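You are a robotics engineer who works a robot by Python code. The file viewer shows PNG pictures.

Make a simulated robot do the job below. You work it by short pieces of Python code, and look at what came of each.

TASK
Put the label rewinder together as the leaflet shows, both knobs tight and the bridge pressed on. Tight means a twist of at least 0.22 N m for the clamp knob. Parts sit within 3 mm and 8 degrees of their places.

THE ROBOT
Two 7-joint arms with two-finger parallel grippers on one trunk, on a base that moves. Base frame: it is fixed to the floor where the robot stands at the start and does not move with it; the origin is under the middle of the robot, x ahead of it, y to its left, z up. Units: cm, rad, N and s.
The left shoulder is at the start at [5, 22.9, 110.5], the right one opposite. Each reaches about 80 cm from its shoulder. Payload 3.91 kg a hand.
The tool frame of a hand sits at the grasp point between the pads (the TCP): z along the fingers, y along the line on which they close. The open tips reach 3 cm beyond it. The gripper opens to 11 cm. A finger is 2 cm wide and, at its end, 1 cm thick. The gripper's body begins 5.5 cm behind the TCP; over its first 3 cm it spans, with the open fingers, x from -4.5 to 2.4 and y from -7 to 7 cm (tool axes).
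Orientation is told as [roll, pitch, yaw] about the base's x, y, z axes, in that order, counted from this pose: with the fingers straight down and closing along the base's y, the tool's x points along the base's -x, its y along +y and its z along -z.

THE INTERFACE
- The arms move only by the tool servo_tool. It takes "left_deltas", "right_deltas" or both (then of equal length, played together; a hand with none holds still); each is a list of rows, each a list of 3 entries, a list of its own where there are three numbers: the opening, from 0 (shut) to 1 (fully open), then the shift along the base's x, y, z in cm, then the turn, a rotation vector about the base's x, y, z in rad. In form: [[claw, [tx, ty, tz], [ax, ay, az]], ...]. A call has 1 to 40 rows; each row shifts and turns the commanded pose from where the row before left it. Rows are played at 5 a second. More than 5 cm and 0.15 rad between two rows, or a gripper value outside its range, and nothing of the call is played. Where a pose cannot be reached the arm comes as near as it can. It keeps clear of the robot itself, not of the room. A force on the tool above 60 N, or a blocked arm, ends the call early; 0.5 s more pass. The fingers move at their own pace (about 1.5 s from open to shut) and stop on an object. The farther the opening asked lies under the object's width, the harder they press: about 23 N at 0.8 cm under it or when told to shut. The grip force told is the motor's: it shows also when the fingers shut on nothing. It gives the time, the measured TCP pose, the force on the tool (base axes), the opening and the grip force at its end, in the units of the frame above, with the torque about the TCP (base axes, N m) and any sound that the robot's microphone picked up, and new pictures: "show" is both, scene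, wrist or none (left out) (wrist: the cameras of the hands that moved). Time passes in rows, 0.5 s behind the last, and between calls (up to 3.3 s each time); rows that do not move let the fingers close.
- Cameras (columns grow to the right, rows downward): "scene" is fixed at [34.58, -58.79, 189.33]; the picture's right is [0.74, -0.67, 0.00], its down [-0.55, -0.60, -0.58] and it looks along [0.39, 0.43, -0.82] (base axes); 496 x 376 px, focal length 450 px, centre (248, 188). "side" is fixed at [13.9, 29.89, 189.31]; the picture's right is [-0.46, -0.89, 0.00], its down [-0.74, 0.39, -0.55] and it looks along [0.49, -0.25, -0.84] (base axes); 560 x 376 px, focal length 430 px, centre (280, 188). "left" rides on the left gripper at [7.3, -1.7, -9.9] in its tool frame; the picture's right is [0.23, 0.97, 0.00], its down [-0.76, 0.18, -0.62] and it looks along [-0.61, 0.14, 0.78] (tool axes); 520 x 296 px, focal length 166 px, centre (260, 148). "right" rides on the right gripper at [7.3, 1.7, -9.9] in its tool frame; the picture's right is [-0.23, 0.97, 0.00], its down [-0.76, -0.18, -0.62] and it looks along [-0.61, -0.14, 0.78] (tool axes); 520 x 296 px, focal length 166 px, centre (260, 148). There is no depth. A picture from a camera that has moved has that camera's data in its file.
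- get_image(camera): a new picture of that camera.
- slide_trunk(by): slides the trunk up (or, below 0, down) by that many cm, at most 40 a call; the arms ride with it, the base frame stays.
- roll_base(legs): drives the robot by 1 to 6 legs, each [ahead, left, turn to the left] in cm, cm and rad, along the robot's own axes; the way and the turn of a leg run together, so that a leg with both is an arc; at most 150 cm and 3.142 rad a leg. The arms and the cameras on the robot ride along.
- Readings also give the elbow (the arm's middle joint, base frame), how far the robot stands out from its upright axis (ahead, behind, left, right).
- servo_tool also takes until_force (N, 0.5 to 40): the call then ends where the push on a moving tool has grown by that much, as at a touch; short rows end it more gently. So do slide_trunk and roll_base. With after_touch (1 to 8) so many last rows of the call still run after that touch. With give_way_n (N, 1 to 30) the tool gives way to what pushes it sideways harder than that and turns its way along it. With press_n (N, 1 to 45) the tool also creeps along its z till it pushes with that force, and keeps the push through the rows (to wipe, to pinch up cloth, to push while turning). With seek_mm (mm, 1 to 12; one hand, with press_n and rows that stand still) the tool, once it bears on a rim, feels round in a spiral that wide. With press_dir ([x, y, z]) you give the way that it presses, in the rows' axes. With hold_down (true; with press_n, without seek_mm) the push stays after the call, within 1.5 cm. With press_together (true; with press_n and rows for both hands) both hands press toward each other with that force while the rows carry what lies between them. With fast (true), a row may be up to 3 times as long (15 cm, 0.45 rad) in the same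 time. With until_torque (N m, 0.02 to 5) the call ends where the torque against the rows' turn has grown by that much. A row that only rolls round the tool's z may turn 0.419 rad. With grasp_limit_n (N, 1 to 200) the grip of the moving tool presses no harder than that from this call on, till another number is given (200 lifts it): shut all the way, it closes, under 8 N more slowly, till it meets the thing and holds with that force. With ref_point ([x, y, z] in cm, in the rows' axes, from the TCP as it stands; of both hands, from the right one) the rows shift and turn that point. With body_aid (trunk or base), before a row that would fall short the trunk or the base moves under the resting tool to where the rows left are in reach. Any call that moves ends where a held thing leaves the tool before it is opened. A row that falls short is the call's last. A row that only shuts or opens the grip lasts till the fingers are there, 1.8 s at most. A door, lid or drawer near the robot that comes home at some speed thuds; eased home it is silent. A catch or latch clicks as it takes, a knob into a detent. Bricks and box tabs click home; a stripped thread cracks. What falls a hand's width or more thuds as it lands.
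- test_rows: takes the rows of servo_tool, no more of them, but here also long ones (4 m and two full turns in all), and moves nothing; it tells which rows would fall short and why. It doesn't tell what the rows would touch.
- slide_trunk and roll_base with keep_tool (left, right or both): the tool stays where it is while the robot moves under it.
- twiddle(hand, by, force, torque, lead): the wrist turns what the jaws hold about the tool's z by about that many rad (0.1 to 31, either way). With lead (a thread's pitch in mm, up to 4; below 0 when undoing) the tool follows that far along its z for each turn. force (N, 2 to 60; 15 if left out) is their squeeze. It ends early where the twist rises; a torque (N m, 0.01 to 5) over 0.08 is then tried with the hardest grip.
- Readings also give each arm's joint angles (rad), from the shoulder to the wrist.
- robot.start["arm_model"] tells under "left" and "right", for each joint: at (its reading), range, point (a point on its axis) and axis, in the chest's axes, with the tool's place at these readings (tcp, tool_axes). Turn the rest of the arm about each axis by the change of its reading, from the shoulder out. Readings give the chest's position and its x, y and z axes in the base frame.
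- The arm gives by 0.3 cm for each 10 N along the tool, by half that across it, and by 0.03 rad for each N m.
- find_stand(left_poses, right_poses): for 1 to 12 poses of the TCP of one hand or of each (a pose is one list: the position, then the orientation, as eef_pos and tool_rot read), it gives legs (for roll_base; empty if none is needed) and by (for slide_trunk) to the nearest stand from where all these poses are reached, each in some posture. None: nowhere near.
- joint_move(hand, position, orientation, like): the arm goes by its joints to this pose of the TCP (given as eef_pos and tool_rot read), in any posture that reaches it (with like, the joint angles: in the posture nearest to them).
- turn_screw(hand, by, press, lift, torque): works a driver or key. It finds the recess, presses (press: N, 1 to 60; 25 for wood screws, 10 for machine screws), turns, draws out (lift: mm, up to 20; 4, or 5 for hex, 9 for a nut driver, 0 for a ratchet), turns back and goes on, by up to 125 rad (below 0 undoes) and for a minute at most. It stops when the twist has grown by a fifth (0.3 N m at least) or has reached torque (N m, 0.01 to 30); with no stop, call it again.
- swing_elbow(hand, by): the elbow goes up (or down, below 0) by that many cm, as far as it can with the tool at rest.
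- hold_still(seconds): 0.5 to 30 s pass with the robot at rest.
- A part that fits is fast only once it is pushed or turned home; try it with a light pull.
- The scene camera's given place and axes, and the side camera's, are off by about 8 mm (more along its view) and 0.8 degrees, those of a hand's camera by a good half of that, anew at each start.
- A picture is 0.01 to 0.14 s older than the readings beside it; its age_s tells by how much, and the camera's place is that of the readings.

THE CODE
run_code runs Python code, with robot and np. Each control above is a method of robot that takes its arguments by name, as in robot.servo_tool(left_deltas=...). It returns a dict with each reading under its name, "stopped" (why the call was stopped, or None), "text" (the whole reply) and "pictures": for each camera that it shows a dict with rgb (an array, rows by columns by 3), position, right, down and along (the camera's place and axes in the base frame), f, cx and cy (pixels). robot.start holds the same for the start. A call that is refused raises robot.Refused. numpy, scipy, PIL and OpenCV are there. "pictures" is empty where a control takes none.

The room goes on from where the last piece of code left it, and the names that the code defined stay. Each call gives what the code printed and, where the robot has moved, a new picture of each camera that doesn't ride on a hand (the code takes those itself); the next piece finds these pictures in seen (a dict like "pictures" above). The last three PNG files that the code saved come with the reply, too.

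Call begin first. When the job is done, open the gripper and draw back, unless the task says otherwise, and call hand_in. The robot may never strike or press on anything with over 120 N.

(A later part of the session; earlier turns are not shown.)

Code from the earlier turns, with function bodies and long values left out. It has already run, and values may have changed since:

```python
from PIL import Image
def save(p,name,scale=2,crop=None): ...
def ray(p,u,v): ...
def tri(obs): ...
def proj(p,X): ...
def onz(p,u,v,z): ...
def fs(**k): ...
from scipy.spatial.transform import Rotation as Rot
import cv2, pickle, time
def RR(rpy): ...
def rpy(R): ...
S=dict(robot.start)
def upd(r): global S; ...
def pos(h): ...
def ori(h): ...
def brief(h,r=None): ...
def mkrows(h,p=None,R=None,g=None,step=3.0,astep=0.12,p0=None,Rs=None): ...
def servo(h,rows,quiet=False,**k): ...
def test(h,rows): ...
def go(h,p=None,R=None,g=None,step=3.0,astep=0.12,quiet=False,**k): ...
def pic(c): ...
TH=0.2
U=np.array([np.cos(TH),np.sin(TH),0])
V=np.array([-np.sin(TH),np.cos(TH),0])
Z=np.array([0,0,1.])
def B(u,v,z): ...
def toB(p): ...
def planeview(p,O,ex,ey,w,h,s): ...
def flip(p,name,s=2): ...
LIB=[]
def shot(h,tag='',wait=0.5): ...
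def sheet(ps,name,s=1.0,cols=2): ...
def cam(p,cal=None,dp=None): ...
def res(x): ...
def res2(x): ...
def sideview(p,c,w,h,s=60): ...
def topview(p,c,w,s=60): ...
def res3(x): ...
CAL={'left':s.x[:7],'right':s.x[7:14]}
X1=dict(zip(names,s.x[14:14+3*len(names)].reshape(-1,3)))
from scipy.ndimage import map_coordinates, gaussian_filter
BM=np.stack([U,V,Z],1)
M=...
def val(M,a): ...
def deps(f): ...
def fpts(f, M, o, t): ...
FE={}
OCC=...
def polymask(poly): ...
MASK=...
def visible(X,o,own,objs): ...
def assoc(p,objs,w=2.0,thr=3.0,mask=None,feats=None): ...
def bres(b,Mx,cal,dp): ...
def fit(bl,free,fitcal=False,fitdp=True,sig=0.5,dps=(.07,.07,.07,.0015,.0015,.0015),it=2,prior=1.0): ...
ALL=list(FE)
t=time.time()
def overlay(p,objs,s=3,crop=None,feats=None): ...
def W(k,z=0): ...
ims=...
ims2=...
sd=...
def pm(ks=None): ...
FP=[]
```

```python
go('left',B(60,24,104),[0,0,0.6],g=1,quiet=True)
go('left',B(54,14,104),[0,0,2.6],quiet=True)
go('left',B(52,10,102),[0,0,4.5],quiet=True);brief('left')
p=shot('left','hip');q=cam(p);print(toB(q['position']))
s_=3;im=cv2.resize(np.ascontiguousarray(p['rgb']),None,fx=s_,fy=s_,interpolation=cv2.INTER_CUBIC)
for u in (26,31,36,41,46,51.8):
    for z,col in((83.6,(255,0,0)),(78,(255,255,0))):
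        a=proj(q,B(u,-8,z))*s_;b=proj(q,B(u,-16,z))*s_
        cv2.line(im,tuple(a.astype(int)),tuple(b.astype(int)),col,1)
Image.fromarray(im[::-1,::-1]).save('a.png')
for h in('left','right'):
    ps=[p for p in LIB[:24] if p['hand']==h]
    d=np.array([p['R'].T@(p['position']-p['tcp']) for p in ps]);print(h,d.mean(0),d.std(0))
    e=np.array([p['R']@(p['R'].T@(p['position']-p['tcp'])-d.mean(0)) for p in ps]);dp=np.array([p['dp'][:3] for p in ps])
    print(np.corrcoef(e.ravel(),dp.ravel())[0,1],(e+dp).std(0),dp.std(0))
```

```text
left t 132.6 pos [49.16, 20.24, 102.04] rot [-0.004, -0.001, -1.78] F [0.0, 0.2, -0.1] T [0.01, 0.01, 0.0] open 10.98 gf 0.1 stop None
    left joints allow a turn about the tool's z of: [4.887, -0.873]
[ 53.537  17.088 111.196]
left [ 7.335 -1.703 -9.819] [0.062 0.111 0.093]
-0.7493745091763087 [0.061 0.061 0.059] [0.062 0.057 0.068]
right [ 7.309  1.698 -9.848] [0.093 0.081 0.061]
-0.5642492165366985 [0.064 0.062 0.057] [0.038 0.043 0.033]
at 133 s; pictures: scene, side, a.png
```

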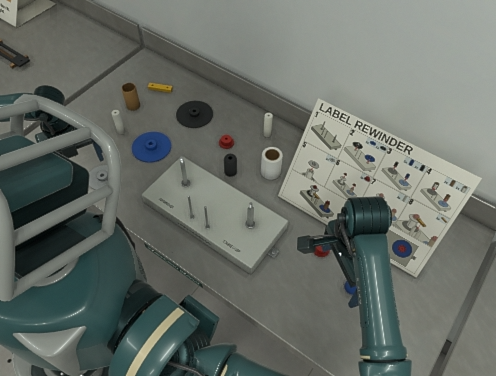

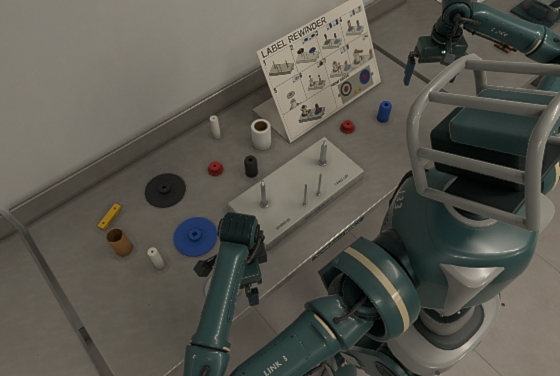

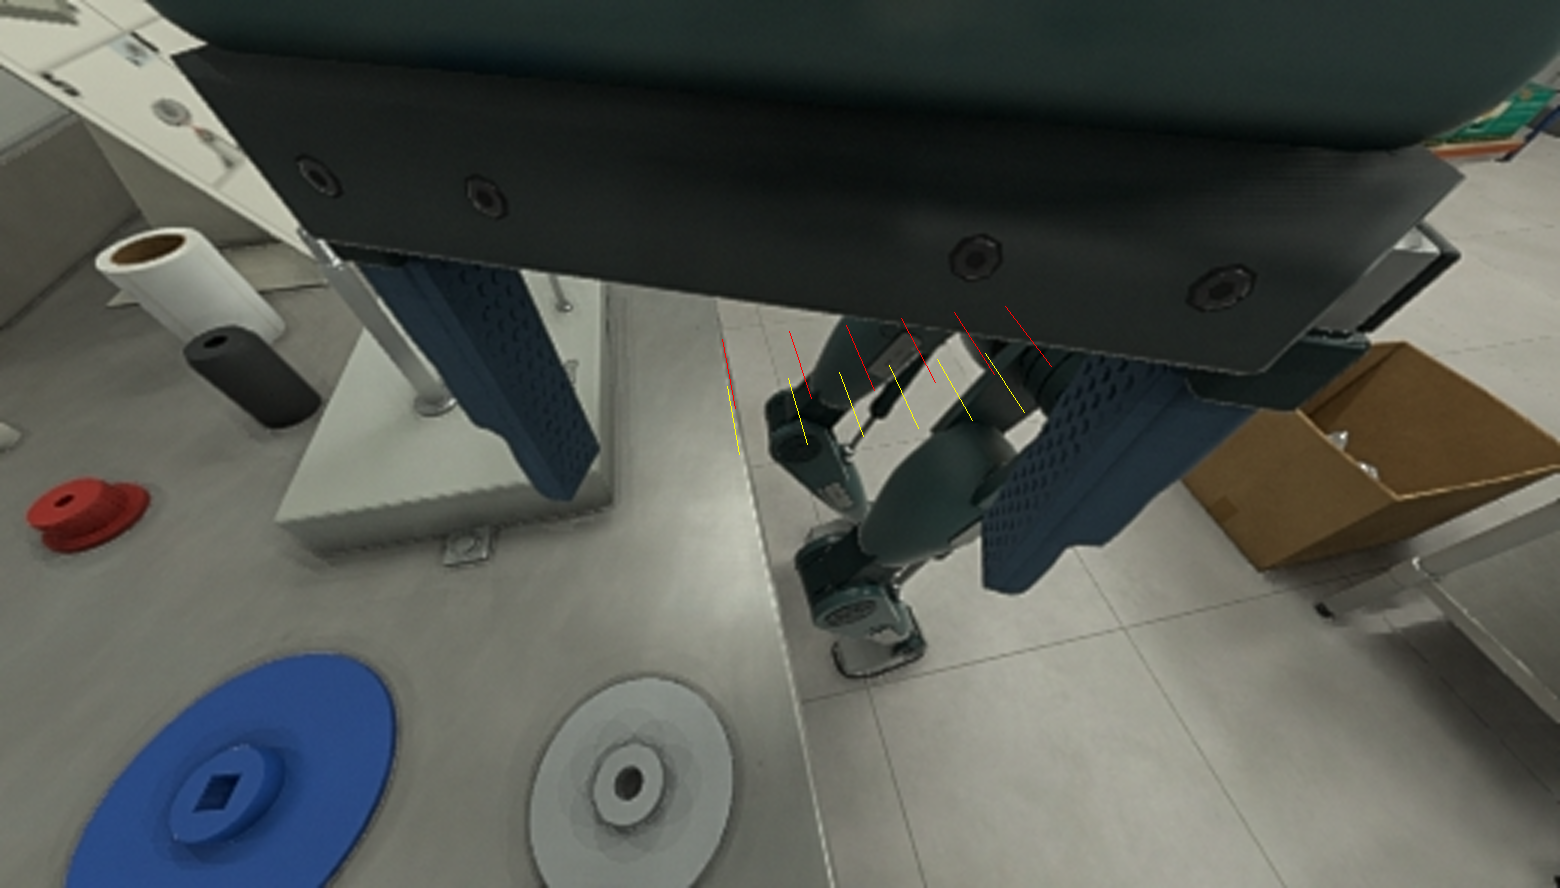

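```python
go('left',B(58,14,108),[0,0,2.8],quiet=True)
go('left',B(64,12,110),[0,0,0.9],quiet=True)
r=upd(robot.roll_base(legs=[[10,3,0]],until_force=10));print(r['stopped'],r['robot x, y, heading'],toB(np.array(r['chest position'])))
brief('left');brief('right')
MOUNT={'left':np.array([7.32,-1.70,-9.84]),'right':np.array([7.32,1.70,-9.84])}
RM={h:Rot.from_matrix(np.array([p['R'].T@np.stack([p['right'],p['down'],p['along']],1) for p in LIB[:24] if p['hand']==h])).mean().as_matrix() for h in MOUNT}
def toolpose(p,usedp=True):
    Rc=np.stack([p['right'],p['down'],p['along']],1);u_,_,vt=np.linalg.svd(Rc);R=u_@vt@RM[p['hand']].T;t=p['position']-R@MOUNT[p['hand']]
    if usedp and p.get('dp') is not None:
        dp=p['dp'];D=Rot.from_rotvec(dp[3:]).as_matrix();t=p['tcp']+D@(t-p['tcp'])+dp[:3];R=D@R
    return t,R
def t2cam(h):
    # calibrated camera in the tool frame
    cal=CAL[h];Rc=RM[h];o=MOUNT[h]+Rc@cal[:3];Rc=Rc@Rot.from_rotvec(cal[3:6]).as_matrix()
    return dict(position=o,right=Rc[:,0],down=Rc[:,1],along=Rc[:,2],f=166.2*(1+cal[6]),cx=260.,cy=148.)
def gmask(h,opening):
    q=t2cam(h);m=np.zeros((296,520),'uint8')
    body={'left':[(60,-5),(80,30),(146,113),(596,174),(645,165),(683,120),(690,70),(735,30),(735,-5)],'right':[(55,-5),(133,98),(143,150),(187,177),(520,128),(560,115),(590,55),(625,-5)]}[h]
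    cv2.fillPoly(m,[np.array([[520-x/1.4,296-y/1.4] for x,y in body],'int32')],1)
    for sg in(1,-1):
        for (za,zb,ta,tb,xa,xb) in((-5.5,0.7,2.4,1.5,1.3,1.1),(0.7,3.0,1.1,1.0,1.05,1.0)):
            P_=[[sx*x,sg*(opening/2+k*t),z] for z,t,x in((za,ta,xa),(zb,tb,xb)) for sx in(1,-1) for k in(0,1)]
            cv2.fillConvexPoly(m,cv2.convexHull(proj(q,np.array(P_)).astype('float32')).astype('int32'),1)
    return cv2.dilate(m,np.ones((5,5),'uint8'))>0
ims=[]
for p in FP[:5]+[LIB[3]]:
    m=gmask(p['hand'],p['open']);im=p['rgb'].copy();e=cv2.morphologyEx(m.astype('uint8'),cv2.MORPH_GRADIENT,np.ones((2,2),'uint8'))>0;im[e]=(255,255,0)
    im=cv2.resize(im,None,fx=4,fy=4,interpolation=cv2.INTER_CUBIC);q=t2cam(p['hand'])
    for X in([1,0,3],[1,0,0],[1,p['open']/2,3],[1,-p['open']/2,3],[-1,p['open']/2,3],[-1,-p['open']/2,3]):
        cv2.circle(im,tuple((proj(q,np.array(X))*4).astype(int)),2,(255,0,0),-1)
    ims.append(im[::-1,::-1][280:840,660:1420])
sheet(ims,'a.png',1,2)
```

```text
None [38.87, -11.71, 0.202] [ 35.704 -19.114 118.51 ]
left t 142.9 pos [69.57, 29.37, 109.93] rot [0.003, -0.001, 0.9] F [-0.1, 0.5, -0.4] T [0.0, -0.02, -0.02] open 10.98 gf 0.0 stop None
right t 142.9 pos [81.33, -39.69, 111.94] rot [0.003, -0.005, -0.4] F [-0.8, 0.5, -0.8] T [0.0, 0.05, 0.01] open 11.01 gf 0.1 stop None
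at 143 s; pictures: scene, side, a.png
```

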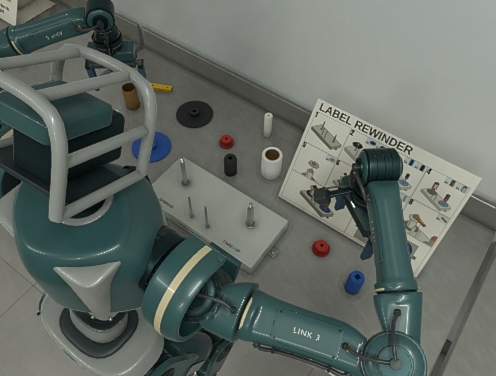

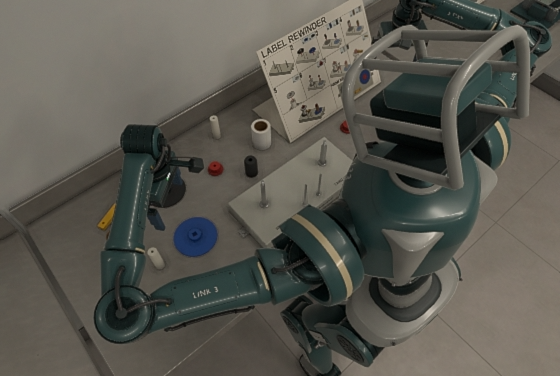

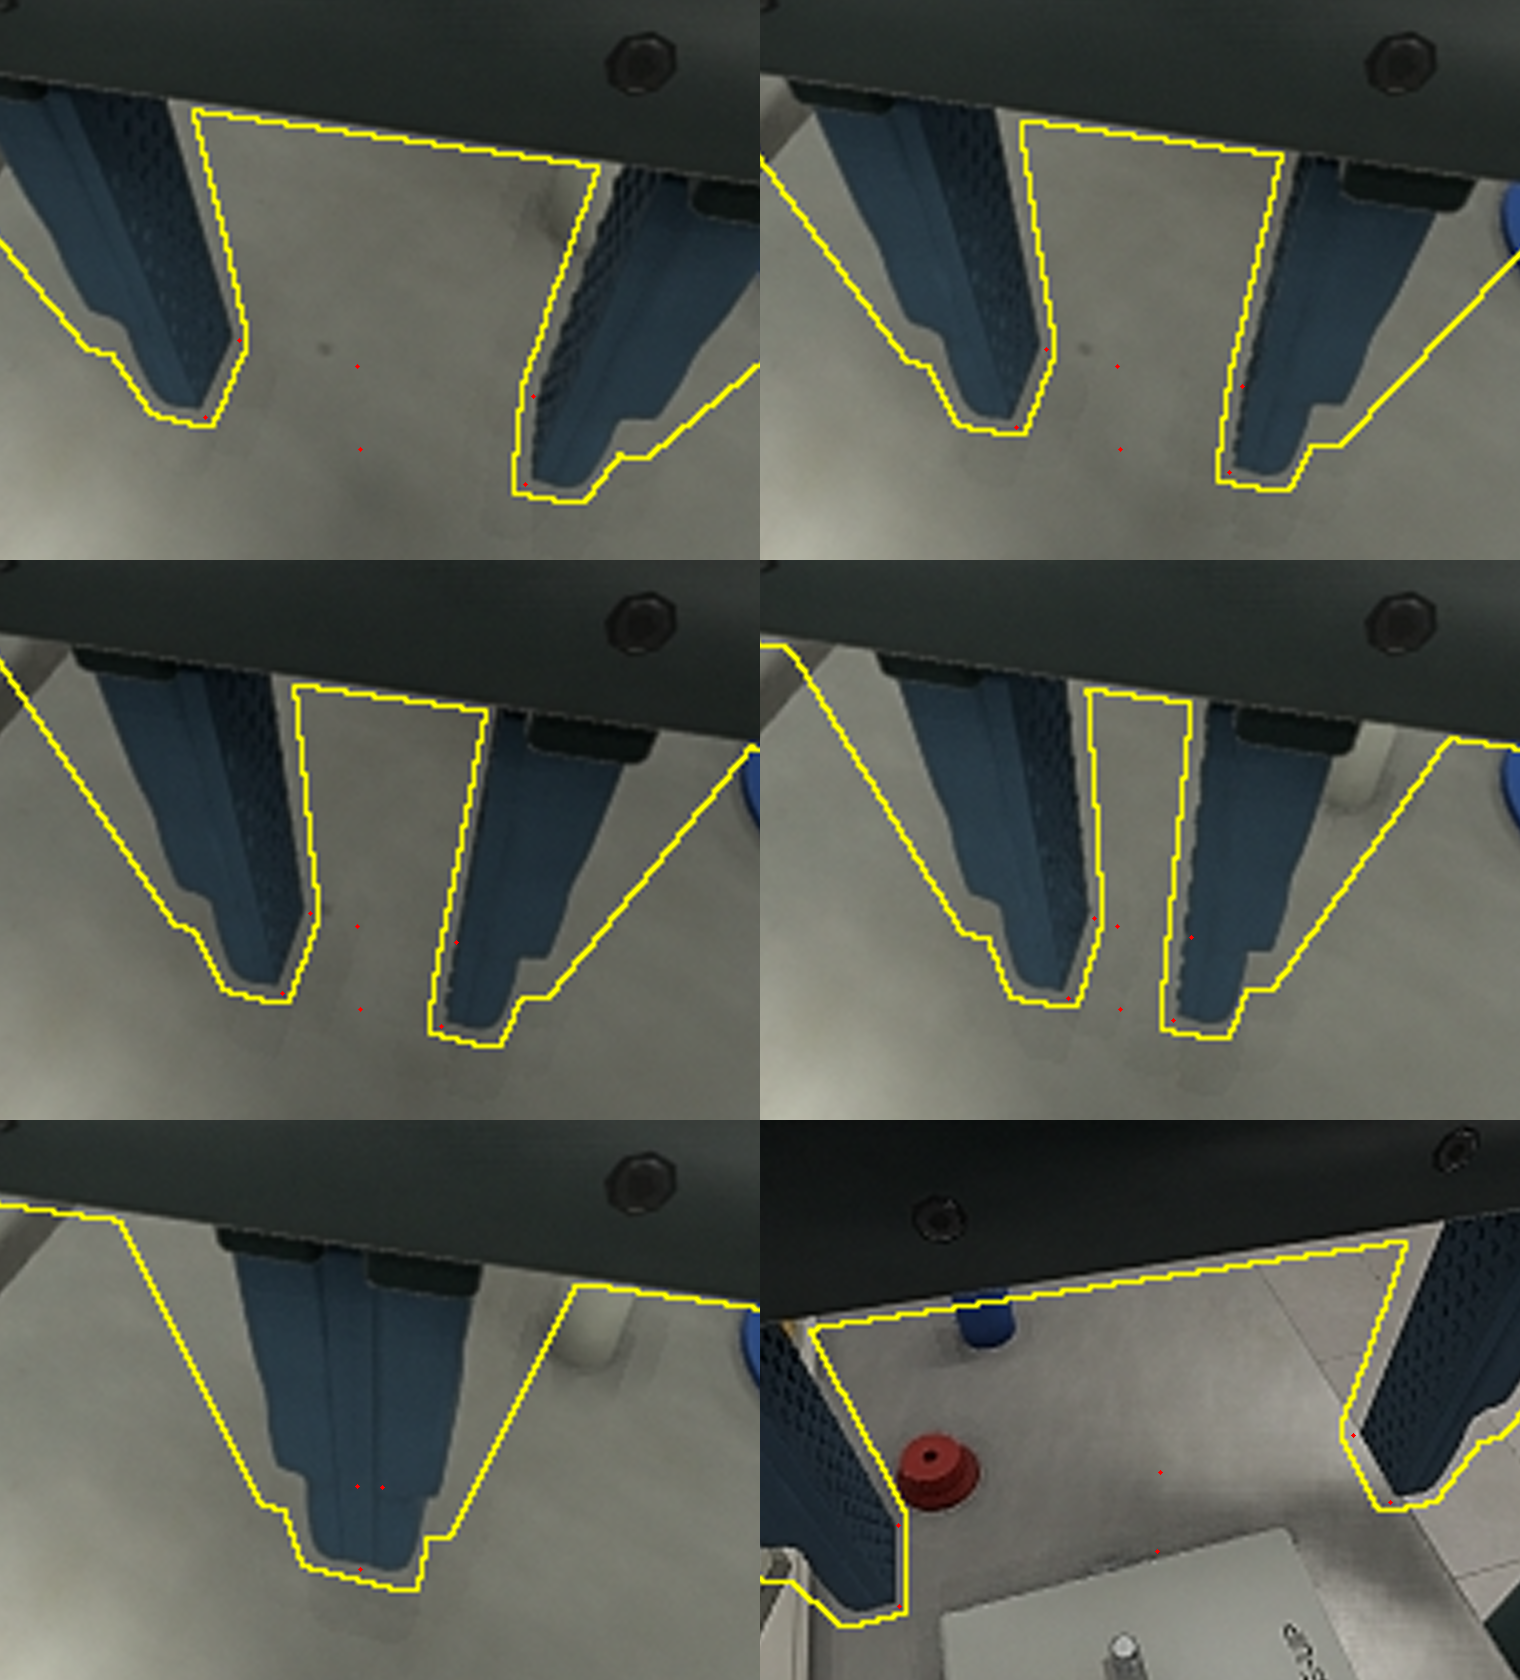

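```python
def boxpts(x0,x1,y0,y1,z0,z1,d=0.5):
    g=[np.linspace(a,b,max(2,int(np.ceil((b-a)/d))+1)) for a,b in((x0,x1),(y0,y1),(z0,z1))]
    X=np.stack(np.meshgrid(*g,indexing='ij'),-1);m=np.ones(X.shape[:3],bool);m[1:-1,1:-1,1:-1]=False;return X[m]
def grip_pts(h,op):
    c=t2cam(h)['position'];f=[]
    for sg in(1,-1):
        f+= [boxpts(-1,1,op/2,op/2+1.1,0.5,3)*[1,sg,1],boxpts(-1.2,1.2,op/2,op/2+1.7,-3.5,0.5)*[1,sg,1],boxpts(-1.3,1.3,op/2,min(op/2+2.2,7.3),-5.5,-3.5)*[1,sg,1]]
    return dict(fing=np.vstack(f),body=boxpts(-4.5,2.4,-7,7,-8.5,-5.5),back=boxpts(-5.5,3.5,-7,7,-13,-8.5,0.8),wrist=boxpts(-5,5,-5,5,-25,-13,1),cam=boxpts(c[0]-2,c[0]+3,c[1]-2.2,c[1]+2.2,c[2]-3.5,c[2]+1.2,0.7))
CYL={}
def setcyl():
    z0=M['z0']
    for k,r,zt in(('blackhub',1.92,89.96),('bluehub',1.92,89.96),('roll',2.92,91.56),('core',2.25,91.4),('roller1',1.2,92),('roller2',1.2,92),('knob1',2.4,85.64),('knob2',2.4,85.64),('unw',.6,99.03),('tu',.85,97.6),('pin1',.3,97.6),('pin2',.3,97.6),('blackdisc',1.65,85.16),('bluedisc',1.65,85.16),('cleardisc',1.45,85)):
        CYL[k]=(M[k+'_u'],M[k+'_v'],r,z0,zt)
    for k,r in(('blackdisc',6),('bluedisc',6),('cleardisc',4.45)): CYL[k+'_p']=(M[k+'_u'],M[k+'_v'],r,z0,83.92)
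    CYL['bridge']=(95.9,26,4,z0,85.3)
setcyl()
def dists(Xb,skip=()):
    out={}
    for k,(u,v,r,za,zb) in CYL.items():
        if k in skip: continue
        a=np.hypot(Xb[:,0]-u,Xb[:,1]-v)-r;b=np.maximum(Xb[:,2]-zb,za-Xb[:,2]);out[k]=np.where((a<0)&(b<0),np.maximum(a,b),np.hypot(np.maximum(a,0),np.maximum(b,0))).min()
    q=np.abs(Xb-[69.15,-19.3,85.5])-[8.75,18.6,1.9];out['plate']=(np.linalg.norm(np.maximum(q,0),axis=1)+np.minimum(q.max(1),0)).min()
    d=Xb-[84.5,-50.6,83.8];L=np.stack([d@[.53,0,.848]-14.8,d[:,1],d@[-.848,0,.53]+1],1);q=np.abs(L)-[15,21,1];out['leaf']=(np.linalg.norm(np.maximum(q,0),axis=1)+np.minimum(q.max(1),0)).min()
    out['table']=(Xb[:,2]-M['z0']).min()
    return out
def clear(h,t,R,op,skip=(),lim=3.0):
    R=RR(R) if np.array(R).shape==(3,) else R;o=[]
    for n,Pp in grip_pts(h,op).items():
        for k,d in dists((Pp@R.T+t)@BM,skip).items():
            if d<lim: o.append((round(float(d),2),n,k))
    return sorted(o)
def lean(yaw,th): return Rot.from_euler('z',yaw).as_matrix()@RR([0,th,0])
def tpath(h,way,g=None):
    rows=[];p0=pos(h);Rs=ori(h)
    for t,R in way:
        R=RR(R) if np.array(R).shape==(3,) else R
        rows+=mkrows(h,t,R,g,step=12,astep=0.5,p0=p0,Rs=Rs);p0=np.array(t);Rs=R
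    return len(rows),test(h,rows)
TL=np.radians(30)
GP=np.array([0.3,0,2.45])   # point of the tool that lies on the hub's axis
for yw in (2.0,2.4,2.8,3.3):
    R=lean(yw,TL);t=W('blackdisc',84.75)-R@GP;t2=W('unw',88.85)-R@GP
    print(yw,toB(R[:,2]),clear('left',t,R,5.5),clear('left',t2,R,5.5))
    print(tpath('left',[(t+[0,0,10],lean(yw,TL)),(t,R),(t+[0,0,16],R),(t2+[0,0,13],R),(t2,R)]))
```

```text
2.0 [ 0.114 -0.487 -0.866] [(-0.05, 'fing', 'blackdisc_p'), (0.03, 'fing', 'table'), (1.1, 'fing', 'blackdisc')] [(0.32, 'fing', 'plate'), (1.23, 'cam', 'unw'), (1.56, 'body', 'unw'), (2.15, 'fing', 'unw'), (2.29, 'back', 'unw')]
(11, 'every row is in reach')
2.4 [ 0.294 -0.404 -0.866] [(-0.05, 'fing', 'blackdisc_p'), (0.03, 'fing', 'table'), (1.1, 'fing', 'blackdisc')] [(0.32, 'fing', 'plate'), (1.23, 'cam', 'unw'), (1.56, 'body', 'unw'), (2.15, 'fing', 'unw'), (2.29, 'back', 'unw')]
(12, 'every row is in reach')
2.8 [ 0.428 -0.258 -0.866] [(-0.05, 'fing', 'blackdisc_p'), (0.03, 'fing', 'table'), (1.1, 'fing', 'blackdisc')] [(0.32, 'fing', 'plate'), (1.23, 'cam', 'unw'), (1.56, 'body', 'unw'), (2.15, 'fing', 'unw'), (2.29, 'back', 'unw')]
(12, 'left hand would fall short: row 10, 11, 12 (row 10: joint 4 at its end (1 is at the shoulder); short by 2.0 cm and 0.0 rad; another posture of the arm reaches the last pose; with body_aid the robot looks for a place from which the rows are in reach)')
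3.3 [ 0.5   -0.021 -0.866] [(-0.05, 'fing', 'blackdisc_p'), (0.03, 'fing', 'table'), (1.1, 'fing', 'blackdisc')] [(0.32, 'fing', 'plate'), (1.23, 'cam', 'unw'), (1.52, 'body', 'pin1'), (1.53, 'back', 'pin1'), (1.56, 'body', 'unw'), (2.15, 'fing', 'unw'), (2.29, 'back', 'unw')]
(13, 'left hand would fall short: row 11, 12 (row 11: joint 4 at its end (1 is at the shoulder); short by 1.2 cm and 0.0 rad; another posture of the arm reaches the last pose; with body_aid the robot looks for a place from which the rows are in reach)')
at 143 s; pictures: scene, side
```

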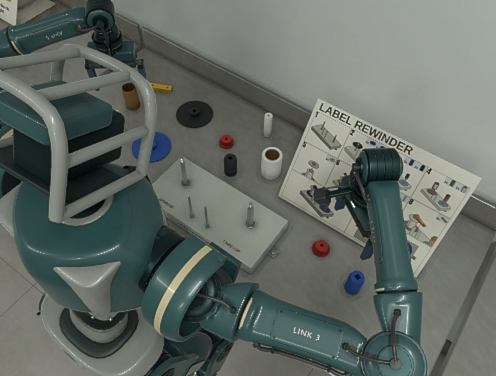

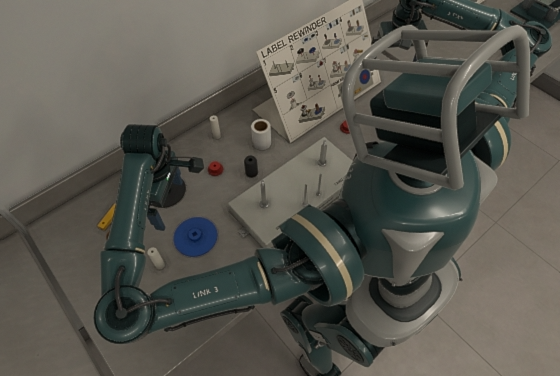

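```python
STATIC=list(ALL); HELD={'left':None,'right':None}; EST={}
def heldmask(h):
    H=HELD[h];m=np.zeros((296,520),'uint8')
    if H is None: return m>0
    q=t2cam(h);a=H['a'];e1=np.cross(a,[0,1,0]);e1/=np.linalg.norm(e1);e2=np.cross(a,e1);an=np.linspace(0,2*np.pi,40)
    for r,za,zb in H['shape']:
        X=np.vstack([H['o']+a*z+r*(np.cos(an)[:,None]*e1+np.sin(an)[:,None]*e2) for z in(za,zb)])
        cv2.fillConvexPoly(m,cv2.convexHull(proj(q,X).astype('float32')).astype('int32'),1)
    return cv2.dilate(m,np.ones((9,9),'uint8'))>0
def look(h,tag='',objs=None,verbose=True,wait=0.5):
    p=shot(h,tag,wait);t,R=toolpose(p,False);p['position']=p['position']+0.5*(p['tcp']-t);p['dp']=np.zeros(6)
    p['mask']=gmask(h,p['open'])|heldmask(h);objs=STATIC if objs is None else objs;nn=md=0
    for w in(2.5,1.5):
        bl=assoc(p,objs,w)
        if bl: nn,md,_=fit(bl,[],dps=(.045,.045,.045,.0015,.0015,.0015))
    p['objs']=list(objs);t,R=toolpose(p);EST[h]=(t,R)
    if verbose: print('look',p['id'],'n',nn,'md %.2f'%md,'dp',p['dp'][:3].round(2),'tcpB',toB(t).round(2),'rpy',rpy(R).round(3),sorted({str(b['f'][1]) for b in bl}))
    return p
def correct(h,t,R,quiet=True,step=1.0,**k):
    t0,Rs=EST[h];R=RR(R) if np.array(R).shape==(3,) else R
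    return servo(h,mkrows(h,t,R,None,step=step,astep=0.08,p0=t0,Rs=Rs),quiet=quiet,**k)
def refine(k,ps,extra=()):
    for w in(2,1.5):
        bl=sum([assoc(p,p.get('objs',ALL),w) for p in ps],[]);nn,md,sd=fit(bl,[k+'_u',k+'_v',*extra],dps=(.045,.045,.045,.0015,.0015,.0015))
    print(k,{kk:(round(float(M[kk]),3),round(float(v),3)) for kk,v in sd.items()})
def leanpose(k,yaw,zlow,hh=0.95):
    R=lean(yaw,TL);hd=R[:,0].copy();hd[2]=0;hd/=np.linalg.norm(hd);return W(k,zlow+3.1)-hh*hd,R
tg,Rg=leanpose('blackdisc',2.3,84.05)
go('left',B(84,12,104),lean(1.5,0.25),quiet=True);p1=look('left')
go('left',tg+[0,0,12],Rg,quiet=True);p2=look('left')
go('left',tg+[0,0,4],Rg,g=0.5,quiet=True);p3=look('left')
refine('blackdisc',[p1,p2,p3]+LIB[8:20])
sheet([overlay(p,STATIC,2) for p in(p2,p3)],'a.png',1,1)
```

```text
look 31 n 254 md 0.13 dp [-0.06 -0.    0.04] tcpB [ 84.07  11.92 104.06] rpy [0.001 0.256 1.506] ['blackdisc', 'bluedisc', 'cleardisc', 'core', 'roller1']
look 32 n 244 md 0.13 dp [0.06 0.01 0.07] tcpB [94.27 10.52 99.03] rpy [-0.001  0.524  2.298] ['0', 'blackdisc', 'blackhub', 'bluedisc', 'knob1', 'unw']
look 33 n 181 md 0.13 dp [-0.03  0.    0.  ] tcpB [94.41 10.68 91.27] rpy [0.    0.522 2.297] ['blackdisc', 'blackhub', 'bluedisc', 'knob1']
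blackdisc {'blackdisc_u': (94.716, 0.008), 'blackdisc_v': (9.845, 0.008)}
at 149 s; pictures: scene, side, a.png
```

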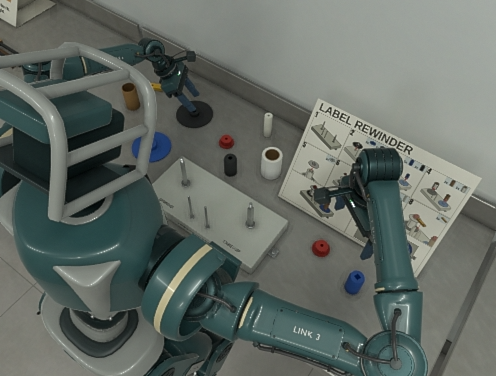

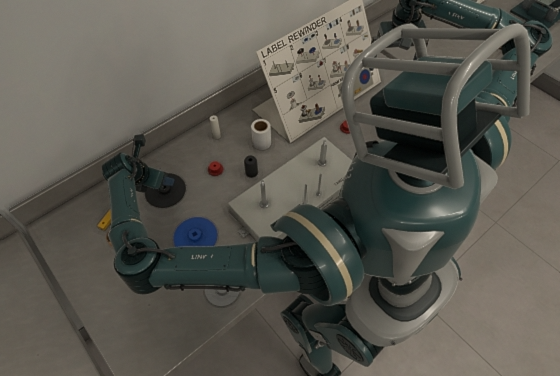

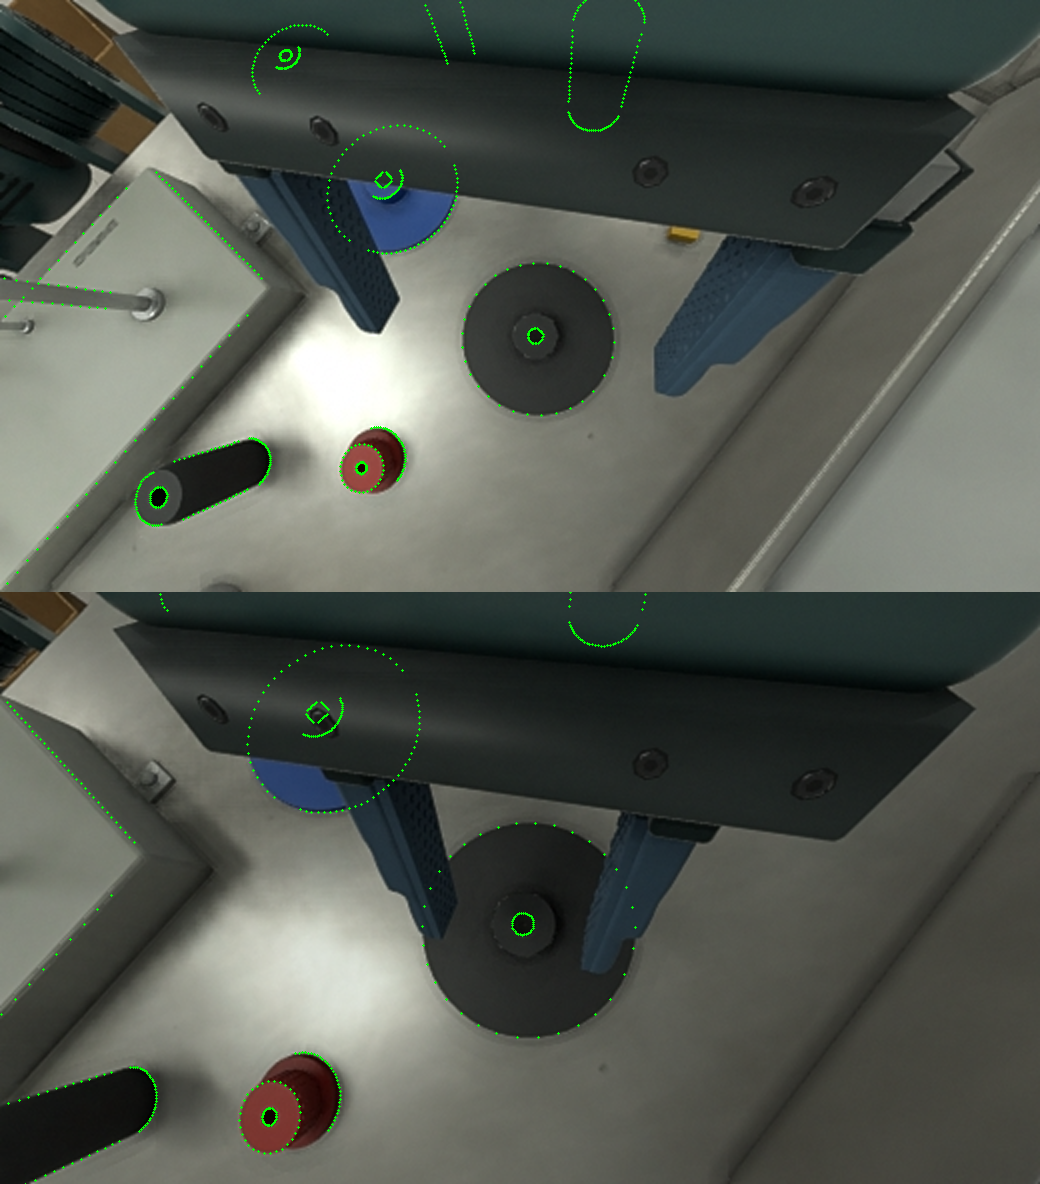

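```python
tg,Rg=leanpose('blackdisc',2.3,84.05)
correct('left',tg+[0,0,0.5],Rg,until_force=4);look('left')
correct('left',tg+[0,0,-0.05],Rg,step=0.15,until_force=3,quiet=False);p4=look('left');print(toB(tg))
def grip(h,g=0.0,**k): return servo(h,[[g,[0,0,0],[0,0,0]]],**k)
grip('left',0.0);pg=look('left',objs=[k for k in STATIC if k!='blackdisc']);brief('left')
sheet([overlay(p,STATIC,3,(130,70,400,260)) for p in(p4,pg)],'a.png',1,2)
```

```text
look 34 n 140 md 0.24 dp [0.03 0.   0.02] tcpB [94.15 10.7  87.67] rpy [0.001 0.523 2.306] ['blackdisc', 'blackhub', 'bluedisc', 'knob1']
left t 152.1 pos [90.1, 29.3, 87.15] rot [0.0, 0.523, 2.306] F [0.7, -0.1, -1.0] T [-0.01, -0.02, -0.02] open 5.51 gf 0.0 stop None
    left joints allow a turn about the tool's z of: [2.094, -4.363]
look 35 n 138 md 0.18 dp [ 0.03 -0.06 -0.04] tcpB [94.17 10.7  87.08] rpy [0.    0.529 2.298] ['blackdisc', 'blackhub', 'bluedisc', 'knob1']
[94.236 10.665 87.15 ]
left t 153.4 pos [90.08, 29.31, 87.11] rot [-0.001, 0.528, 2.299] F [0.1, 0.9, 0.6] T [-0.03, 0.0, -0.03] open 3.17 gf 22.8 stop None
    left joints allow a turn about the tool's z of: [2.094, -4.363]
look 36 n 100 md 0.13 dp [-0.01 -0.05 -0.08] tcpB [94.13 10.74 87.01] rpy [0.001 0.531 2.3  ] ['blackhub', 'bluedisc', 'knob1']
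left t 153.9 pos [90.08, 29.31, 87.11] rot [-0.001, 0.528, 2.299] F [1.1, 0.0, 0.2] T [-0.01, 0.01, 0.02] open 3.16 gf 23.2 stop None
at 154 s; pictures: scene, side, a.png
```

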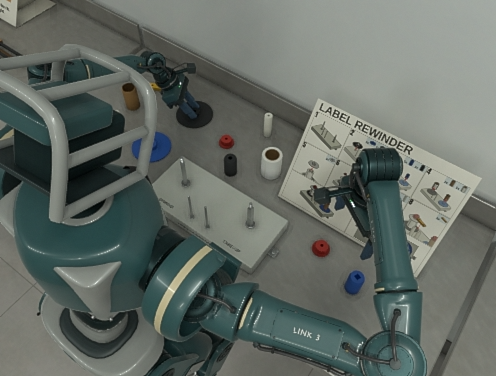

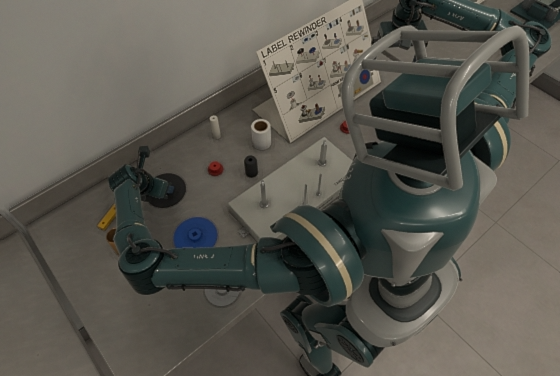

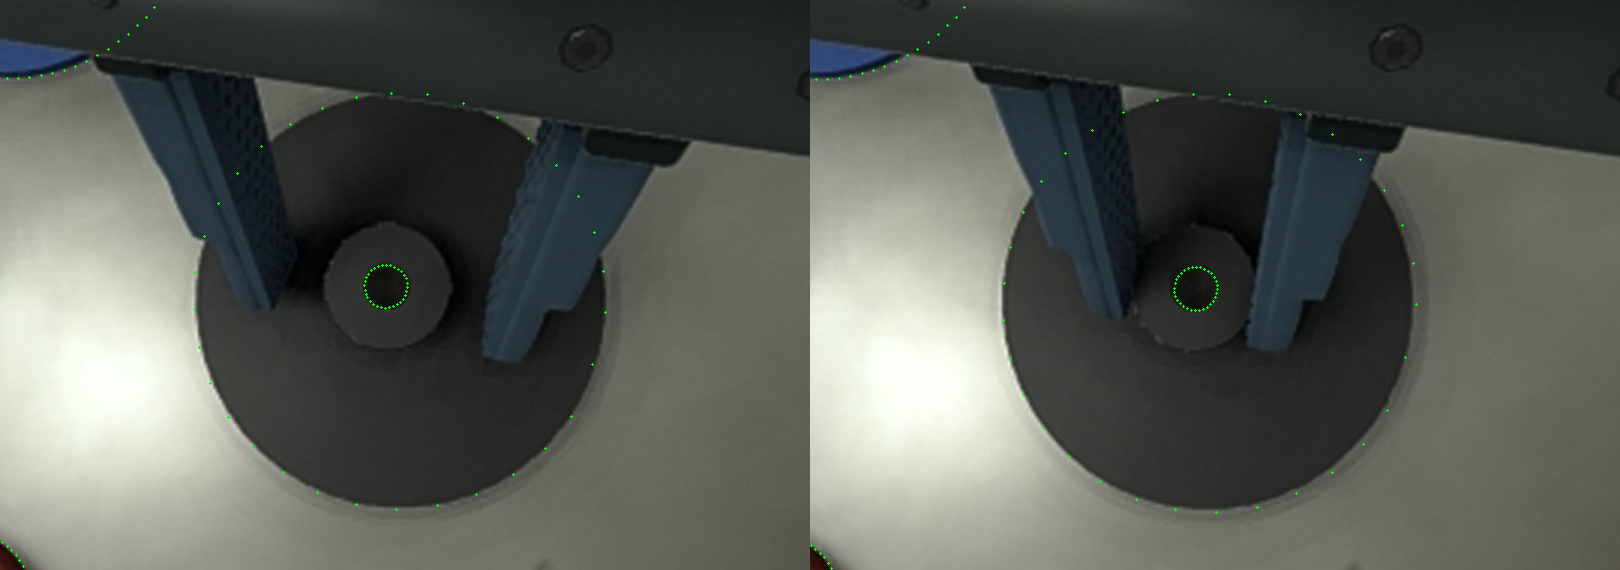

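```python
def inhand(h,k,p,pg,shape,feats=None,dps=(.2,.2,.1,.02,.02,.02),thr=3.0,ws=(3,2,1.5)):
    v=dict(pg);v['rgb']=p['rgb'];v.pop('sm',None);v['id']=-1;v['mask']=gmask(h,p['open'])
    t0,R0_=toolpose(pg);q=np.stack([pg['right'],pg['down'],pg['along']],1);D=Rot.from_rotvec(pg['dp'][3:]).as_matrix()
    v['position']=t0+R0_@MOUNT[h];q=D@q;v['right'],v['down'],v['along']=q.T;v['tcp']=W(k,M['z0']+1);v['dp']=np.zeros(6)
    for w in ws:
        bl=assoc(v,[k],w,feats=feats,thr=thr);nn,md,_=fit(bl,[],dps=dps)
    t,R=toolpose(v);yaw=M.get(k+'_yaw',0)+TH
    HELD[h]=dict(o=R.T@(W(k,M['z0'])-t),a=R.T@Z,e=R.T@np.array([np.cos(yaw),np.sin(yaw),0]),shape=shape,k=k,v=v)
    print('inhand',k,'n',nn,'md %.2f'%md,'dp',v['dp'].round(3),'o',HELD[h]['o'],'a',HELD[h]['a']);return v
def placepose(h,target,Rnom):
    H=HELD[h];a=Rnom@H['a'];ax=np.cross(a,Z);R=Rot.from_rotvec(ax).as_matrix()@Rnom
    return target-R@H['o'],R
def where(h):
    t,R=EST[h];H=HELD[h];e=(R@H['e'])@BM;return toB(t+R@H['o']),toB(R@H['a']),round(float(np.arctan2(e[1],e[0])),3)
def drop_static(k):
    if k in STATIC: STATIC.remove(k)
    CYL.pop(k,None);CYL.pop(k+'_p',None)
DISC=[(6.0,0,0.35),(1.65,0,1.6)]
drop_static('blackdisc')
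inhand('left','blackdisc',pg,pg,DISC)
servo('left',[[0,[0,0,0.5],[0,0,0]]]*4+[[0,[0,0,2],[0,0,0]]]*8)
p=look('left');v=inhand('left','blackdisc',p,pg,DISC)
t,R=placepose('left',W('unw',100.3),lean(2.1,TL))
go('left',t+[0,0,1.5],R,step=2,quiet=True);p=look('left');v=inhand('left','blackdisc',p,pg,DISC);print(where('left'),M['unw_u'],M['unw_v'])
sheet([overlay(p,STATIC,2),overlay(v,['blackdisc'],2)],'a.png',1,1)
```

```text
inhand blackdisc n 41 md 0.11 dp [ 0.045  0.059  0.092 -0.005 -0.011 -0.   ] o [-0.849  0.018  3.567] a [ 0.516 -0.004 -0.857]
left t 156.7 pos [90.24, 29.29, 105.04] rot [-0.001, 0.528, 2.3] F [0.0, -0.4, -1.0] T [0.01, 0.01, 0.0] open 3.11 gf 23.8 stop None
    left joints allow a turn about the tool's z of: [2.269, -3.84]
look 37 n 229 md 0.14 dp [-0.02 -0.02  0.01] tcpB [ 94.22  10.68 105.  ] rpy [0.001 0.53  2.298] ['0', '2', 'blackhub', 'knob1', 'pin1', 'pin2', 'roll', 'tu', 'unw']
inhand blackdisc n 45 md 0.14 dp [-0.058  0.049  0.116  0.025 -0.025 -0.   ] o [-0.795 -0.032  3.627] a [ 0.504 -0.035 -0.863]
look 38 n 173 md 0.12 dp [ 0.06 -0.05  0.04] tcpB [ 69.88  -7.08 105.35] rpy [-0.038  0.528  2.078] ['0', '1', 'blackhub', 'bluedisc', 'knob1', 'pin1', 'pin2']
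inhand blackdisc n 44 md 0.13 dp [-0.058  0.05   0.119  0.025 -0.024  0.   ] o [-0.795 -0.033  3.63 ] a [ 0.503 -0.033 -0.863]
(array([ 70.391,  -8.118, 101.818]), array([0.001, 0.001, 1.   ]), -0.202) 70.49899421723528 -8.241939561511089
at 161 s; pictures: scene, side, a.png
```

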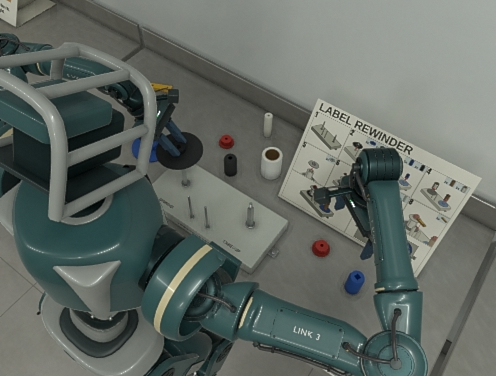

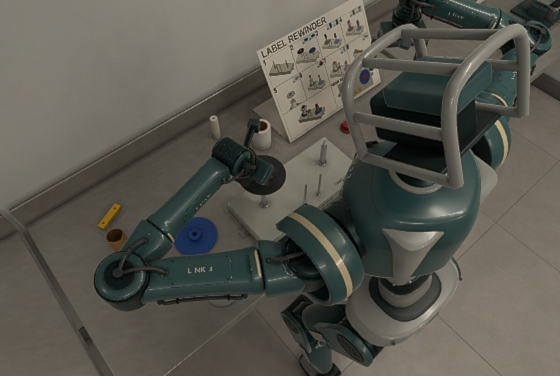

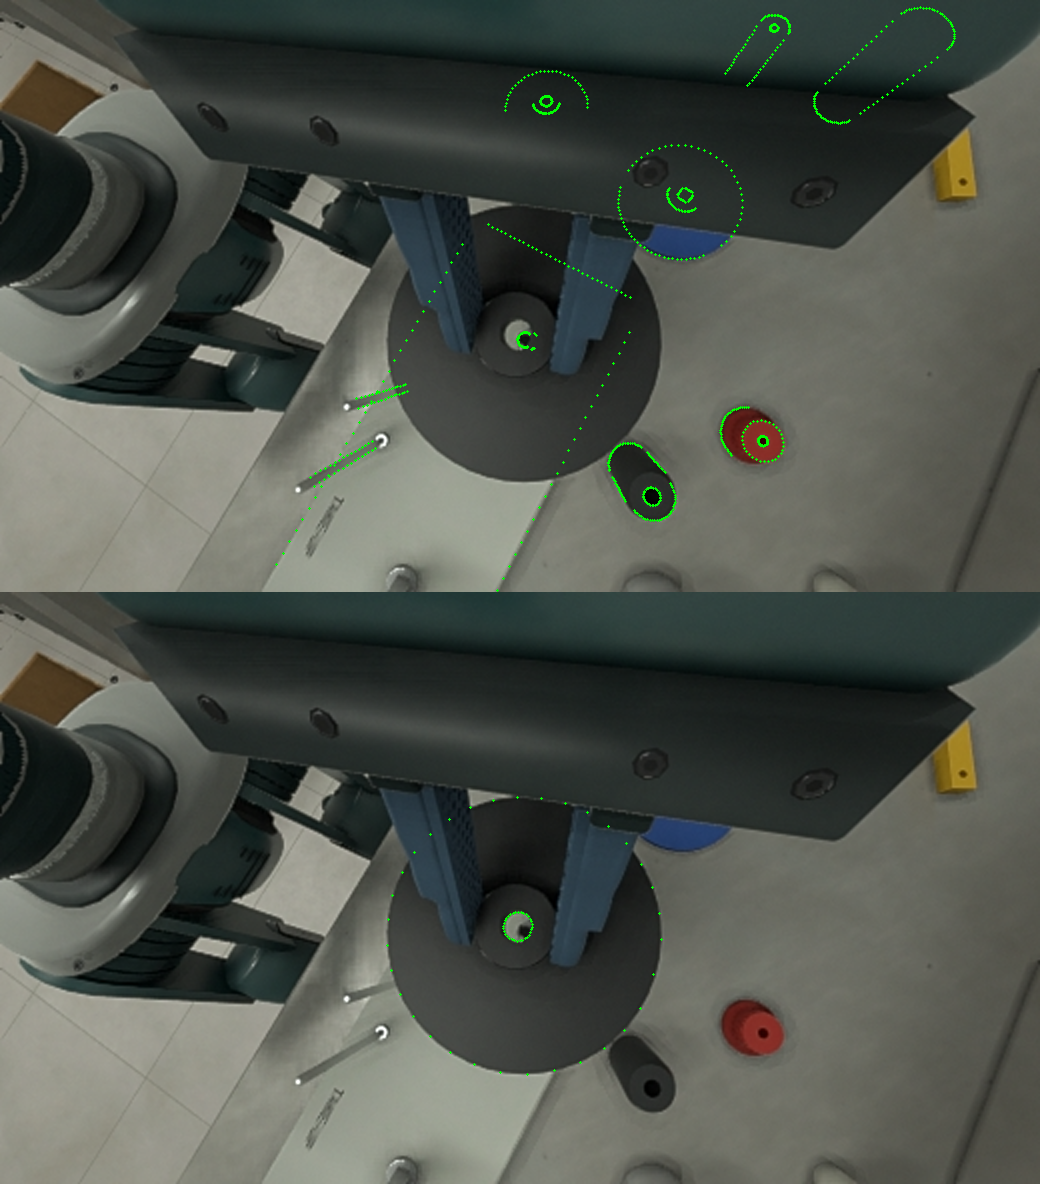

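```python
v=inhand('left','blackdisc',p,pg,DISC,feats=FE['blackdisc'][:2],dps=(.2,.2,.1,.004,.004,.004))
t,R=placepose('left',W('unw',99.6),lean(2.1,TL))
correct('left',t,R);p=look('left');print(where('left'))
t,R=placepose('left',W('unw',97.8),lean(2.1,TL))
correct('left',t,R,step=0.25,until_force=4,quiet=False);p2=look('left');print(where('left'))
sheet([overlay(q,[],6,(200,120,320,220)) for q in(p,p2)],'a.png',1,2)
```

```text
inhand blackdisc n 23 md 0.12 dp [0.03  0.12  0.078 0.    0.    0.   ] o [-0.783  0.041  3.59 ] a [ 0.506  0.001 -0.863]
look 39 n 207 md 0.12 dp [ 0.01 -0.06 -0.02] tcpB [ 70.25  -7.27 103.24] rpy [-0.003  0.528  2.097] ['0', '1', 'blackhub', 'bluedisc', 'knob1', 'pin1', 'pin2']
(array([70.588, -8.353, 99.747]), array([-0.003, -0.004,  1.   ]), -0.2)
left t 164.6 pos [70.18, 7.04, 101.14] rot [0.001, 0.536, 2.099] F [0.0, 1.0, -1.7] T [0.0, 0.0, 0.03] open 3.11 gf 23.3 stop None
    left joints allow a turn about the tool's z of: [2.967, -2.793]
look 40 n 234 md 0.12 dp [ 0.07 -0.04 -0.01] tcpB [ 70.15  -7.12 101.19] rpy [0.002 0.539 2.1  ] ['0', '1', 'blackhub', 'bluedisc', 'knob1', 'pin1', 'pin2']
(array([70.482, -8.242, 97.704]), array([-0.002,  0.008,  1.   ]), -0.2)
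at 165 s; pictures: scene, side, a.png
```

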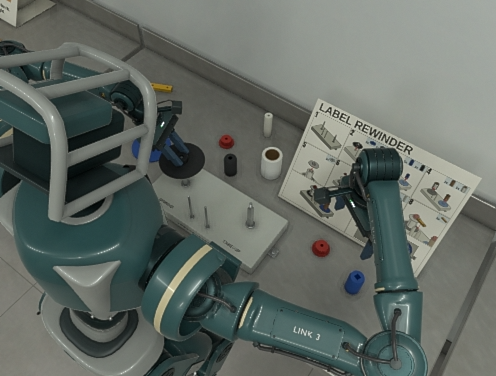

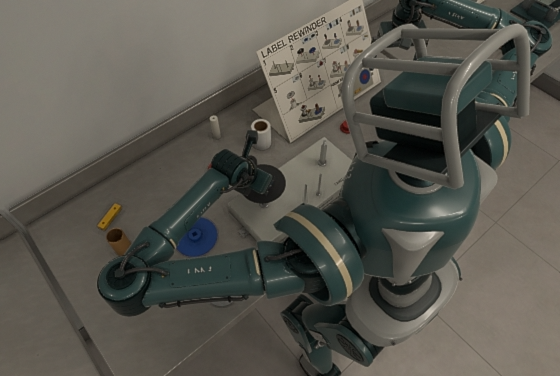

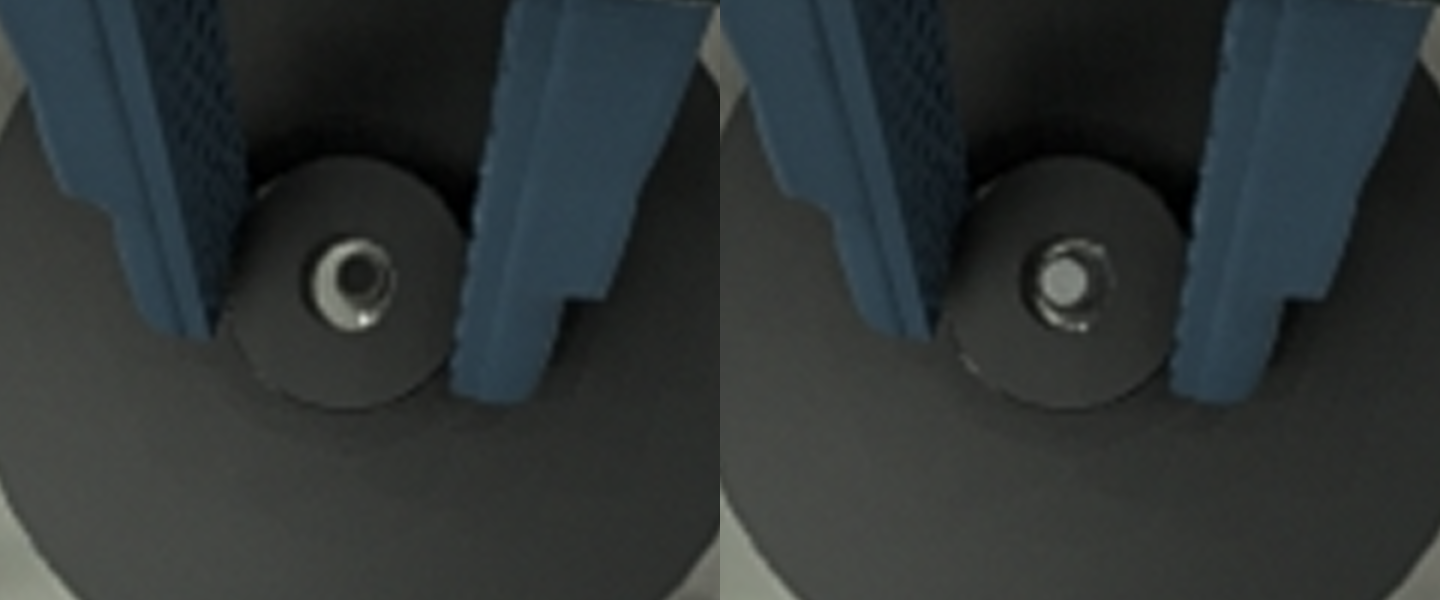

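```python
def slide(h,k,z,Rnom,step=0.3,f=5,**kw):
    t,R=placepose(h,W(k,z),Rnom);r=correct(h,t,R,step=step,until_force=f,quiet=False,**kw);p=look(h);print('   ->',where(h),'F',S[h+'_wrist_force']);return r,p
for z in (95.5,92,88.6):
    r,p=slide('left','unw',z,lean(2.1,TL))
    if r['stopped']: break
sheet([overlay(p,STATIC,2)],'a.png',1,1)
```

```text
left t 166.3 pos [70.09, 6.86, 100.76] rot [0.003, 0.536, 2.097] F [-0.8, 1.1, -0.7] T [0.02, 0.0, -0.01] open 3.11 gf 22.7 stop stopped in row 3 (left hand): the force on the tool changed by as much as was asked; the commanded pose now lies on the row's line, as far along as the tool got
    left joints allow a turn about the tool's z of: [2.967, -2.793] | stopped in row 3 (left hand): the force on the tool changed by as much as was asked; the commanded pose now lies on the row's line, as far along as the tool got
look 41 n 251 md 0.12 dp [ 0.05 -0.03  0.06] tcpB [ 70.14  -7.21 100.77] rpy [0.003 0.537 2.1  ] ['0', '1', 'blackhub', 'bluedisc', 'knob1', 'pin1', 'pin2']
   -> (array([70.469, -8.325, 97.289]), array([-0.001,  0.006,  1.   ]), -0.201) F [-0.4, 0.1, -0.5]
at 167 s; pictures: scene, side, a.png
```

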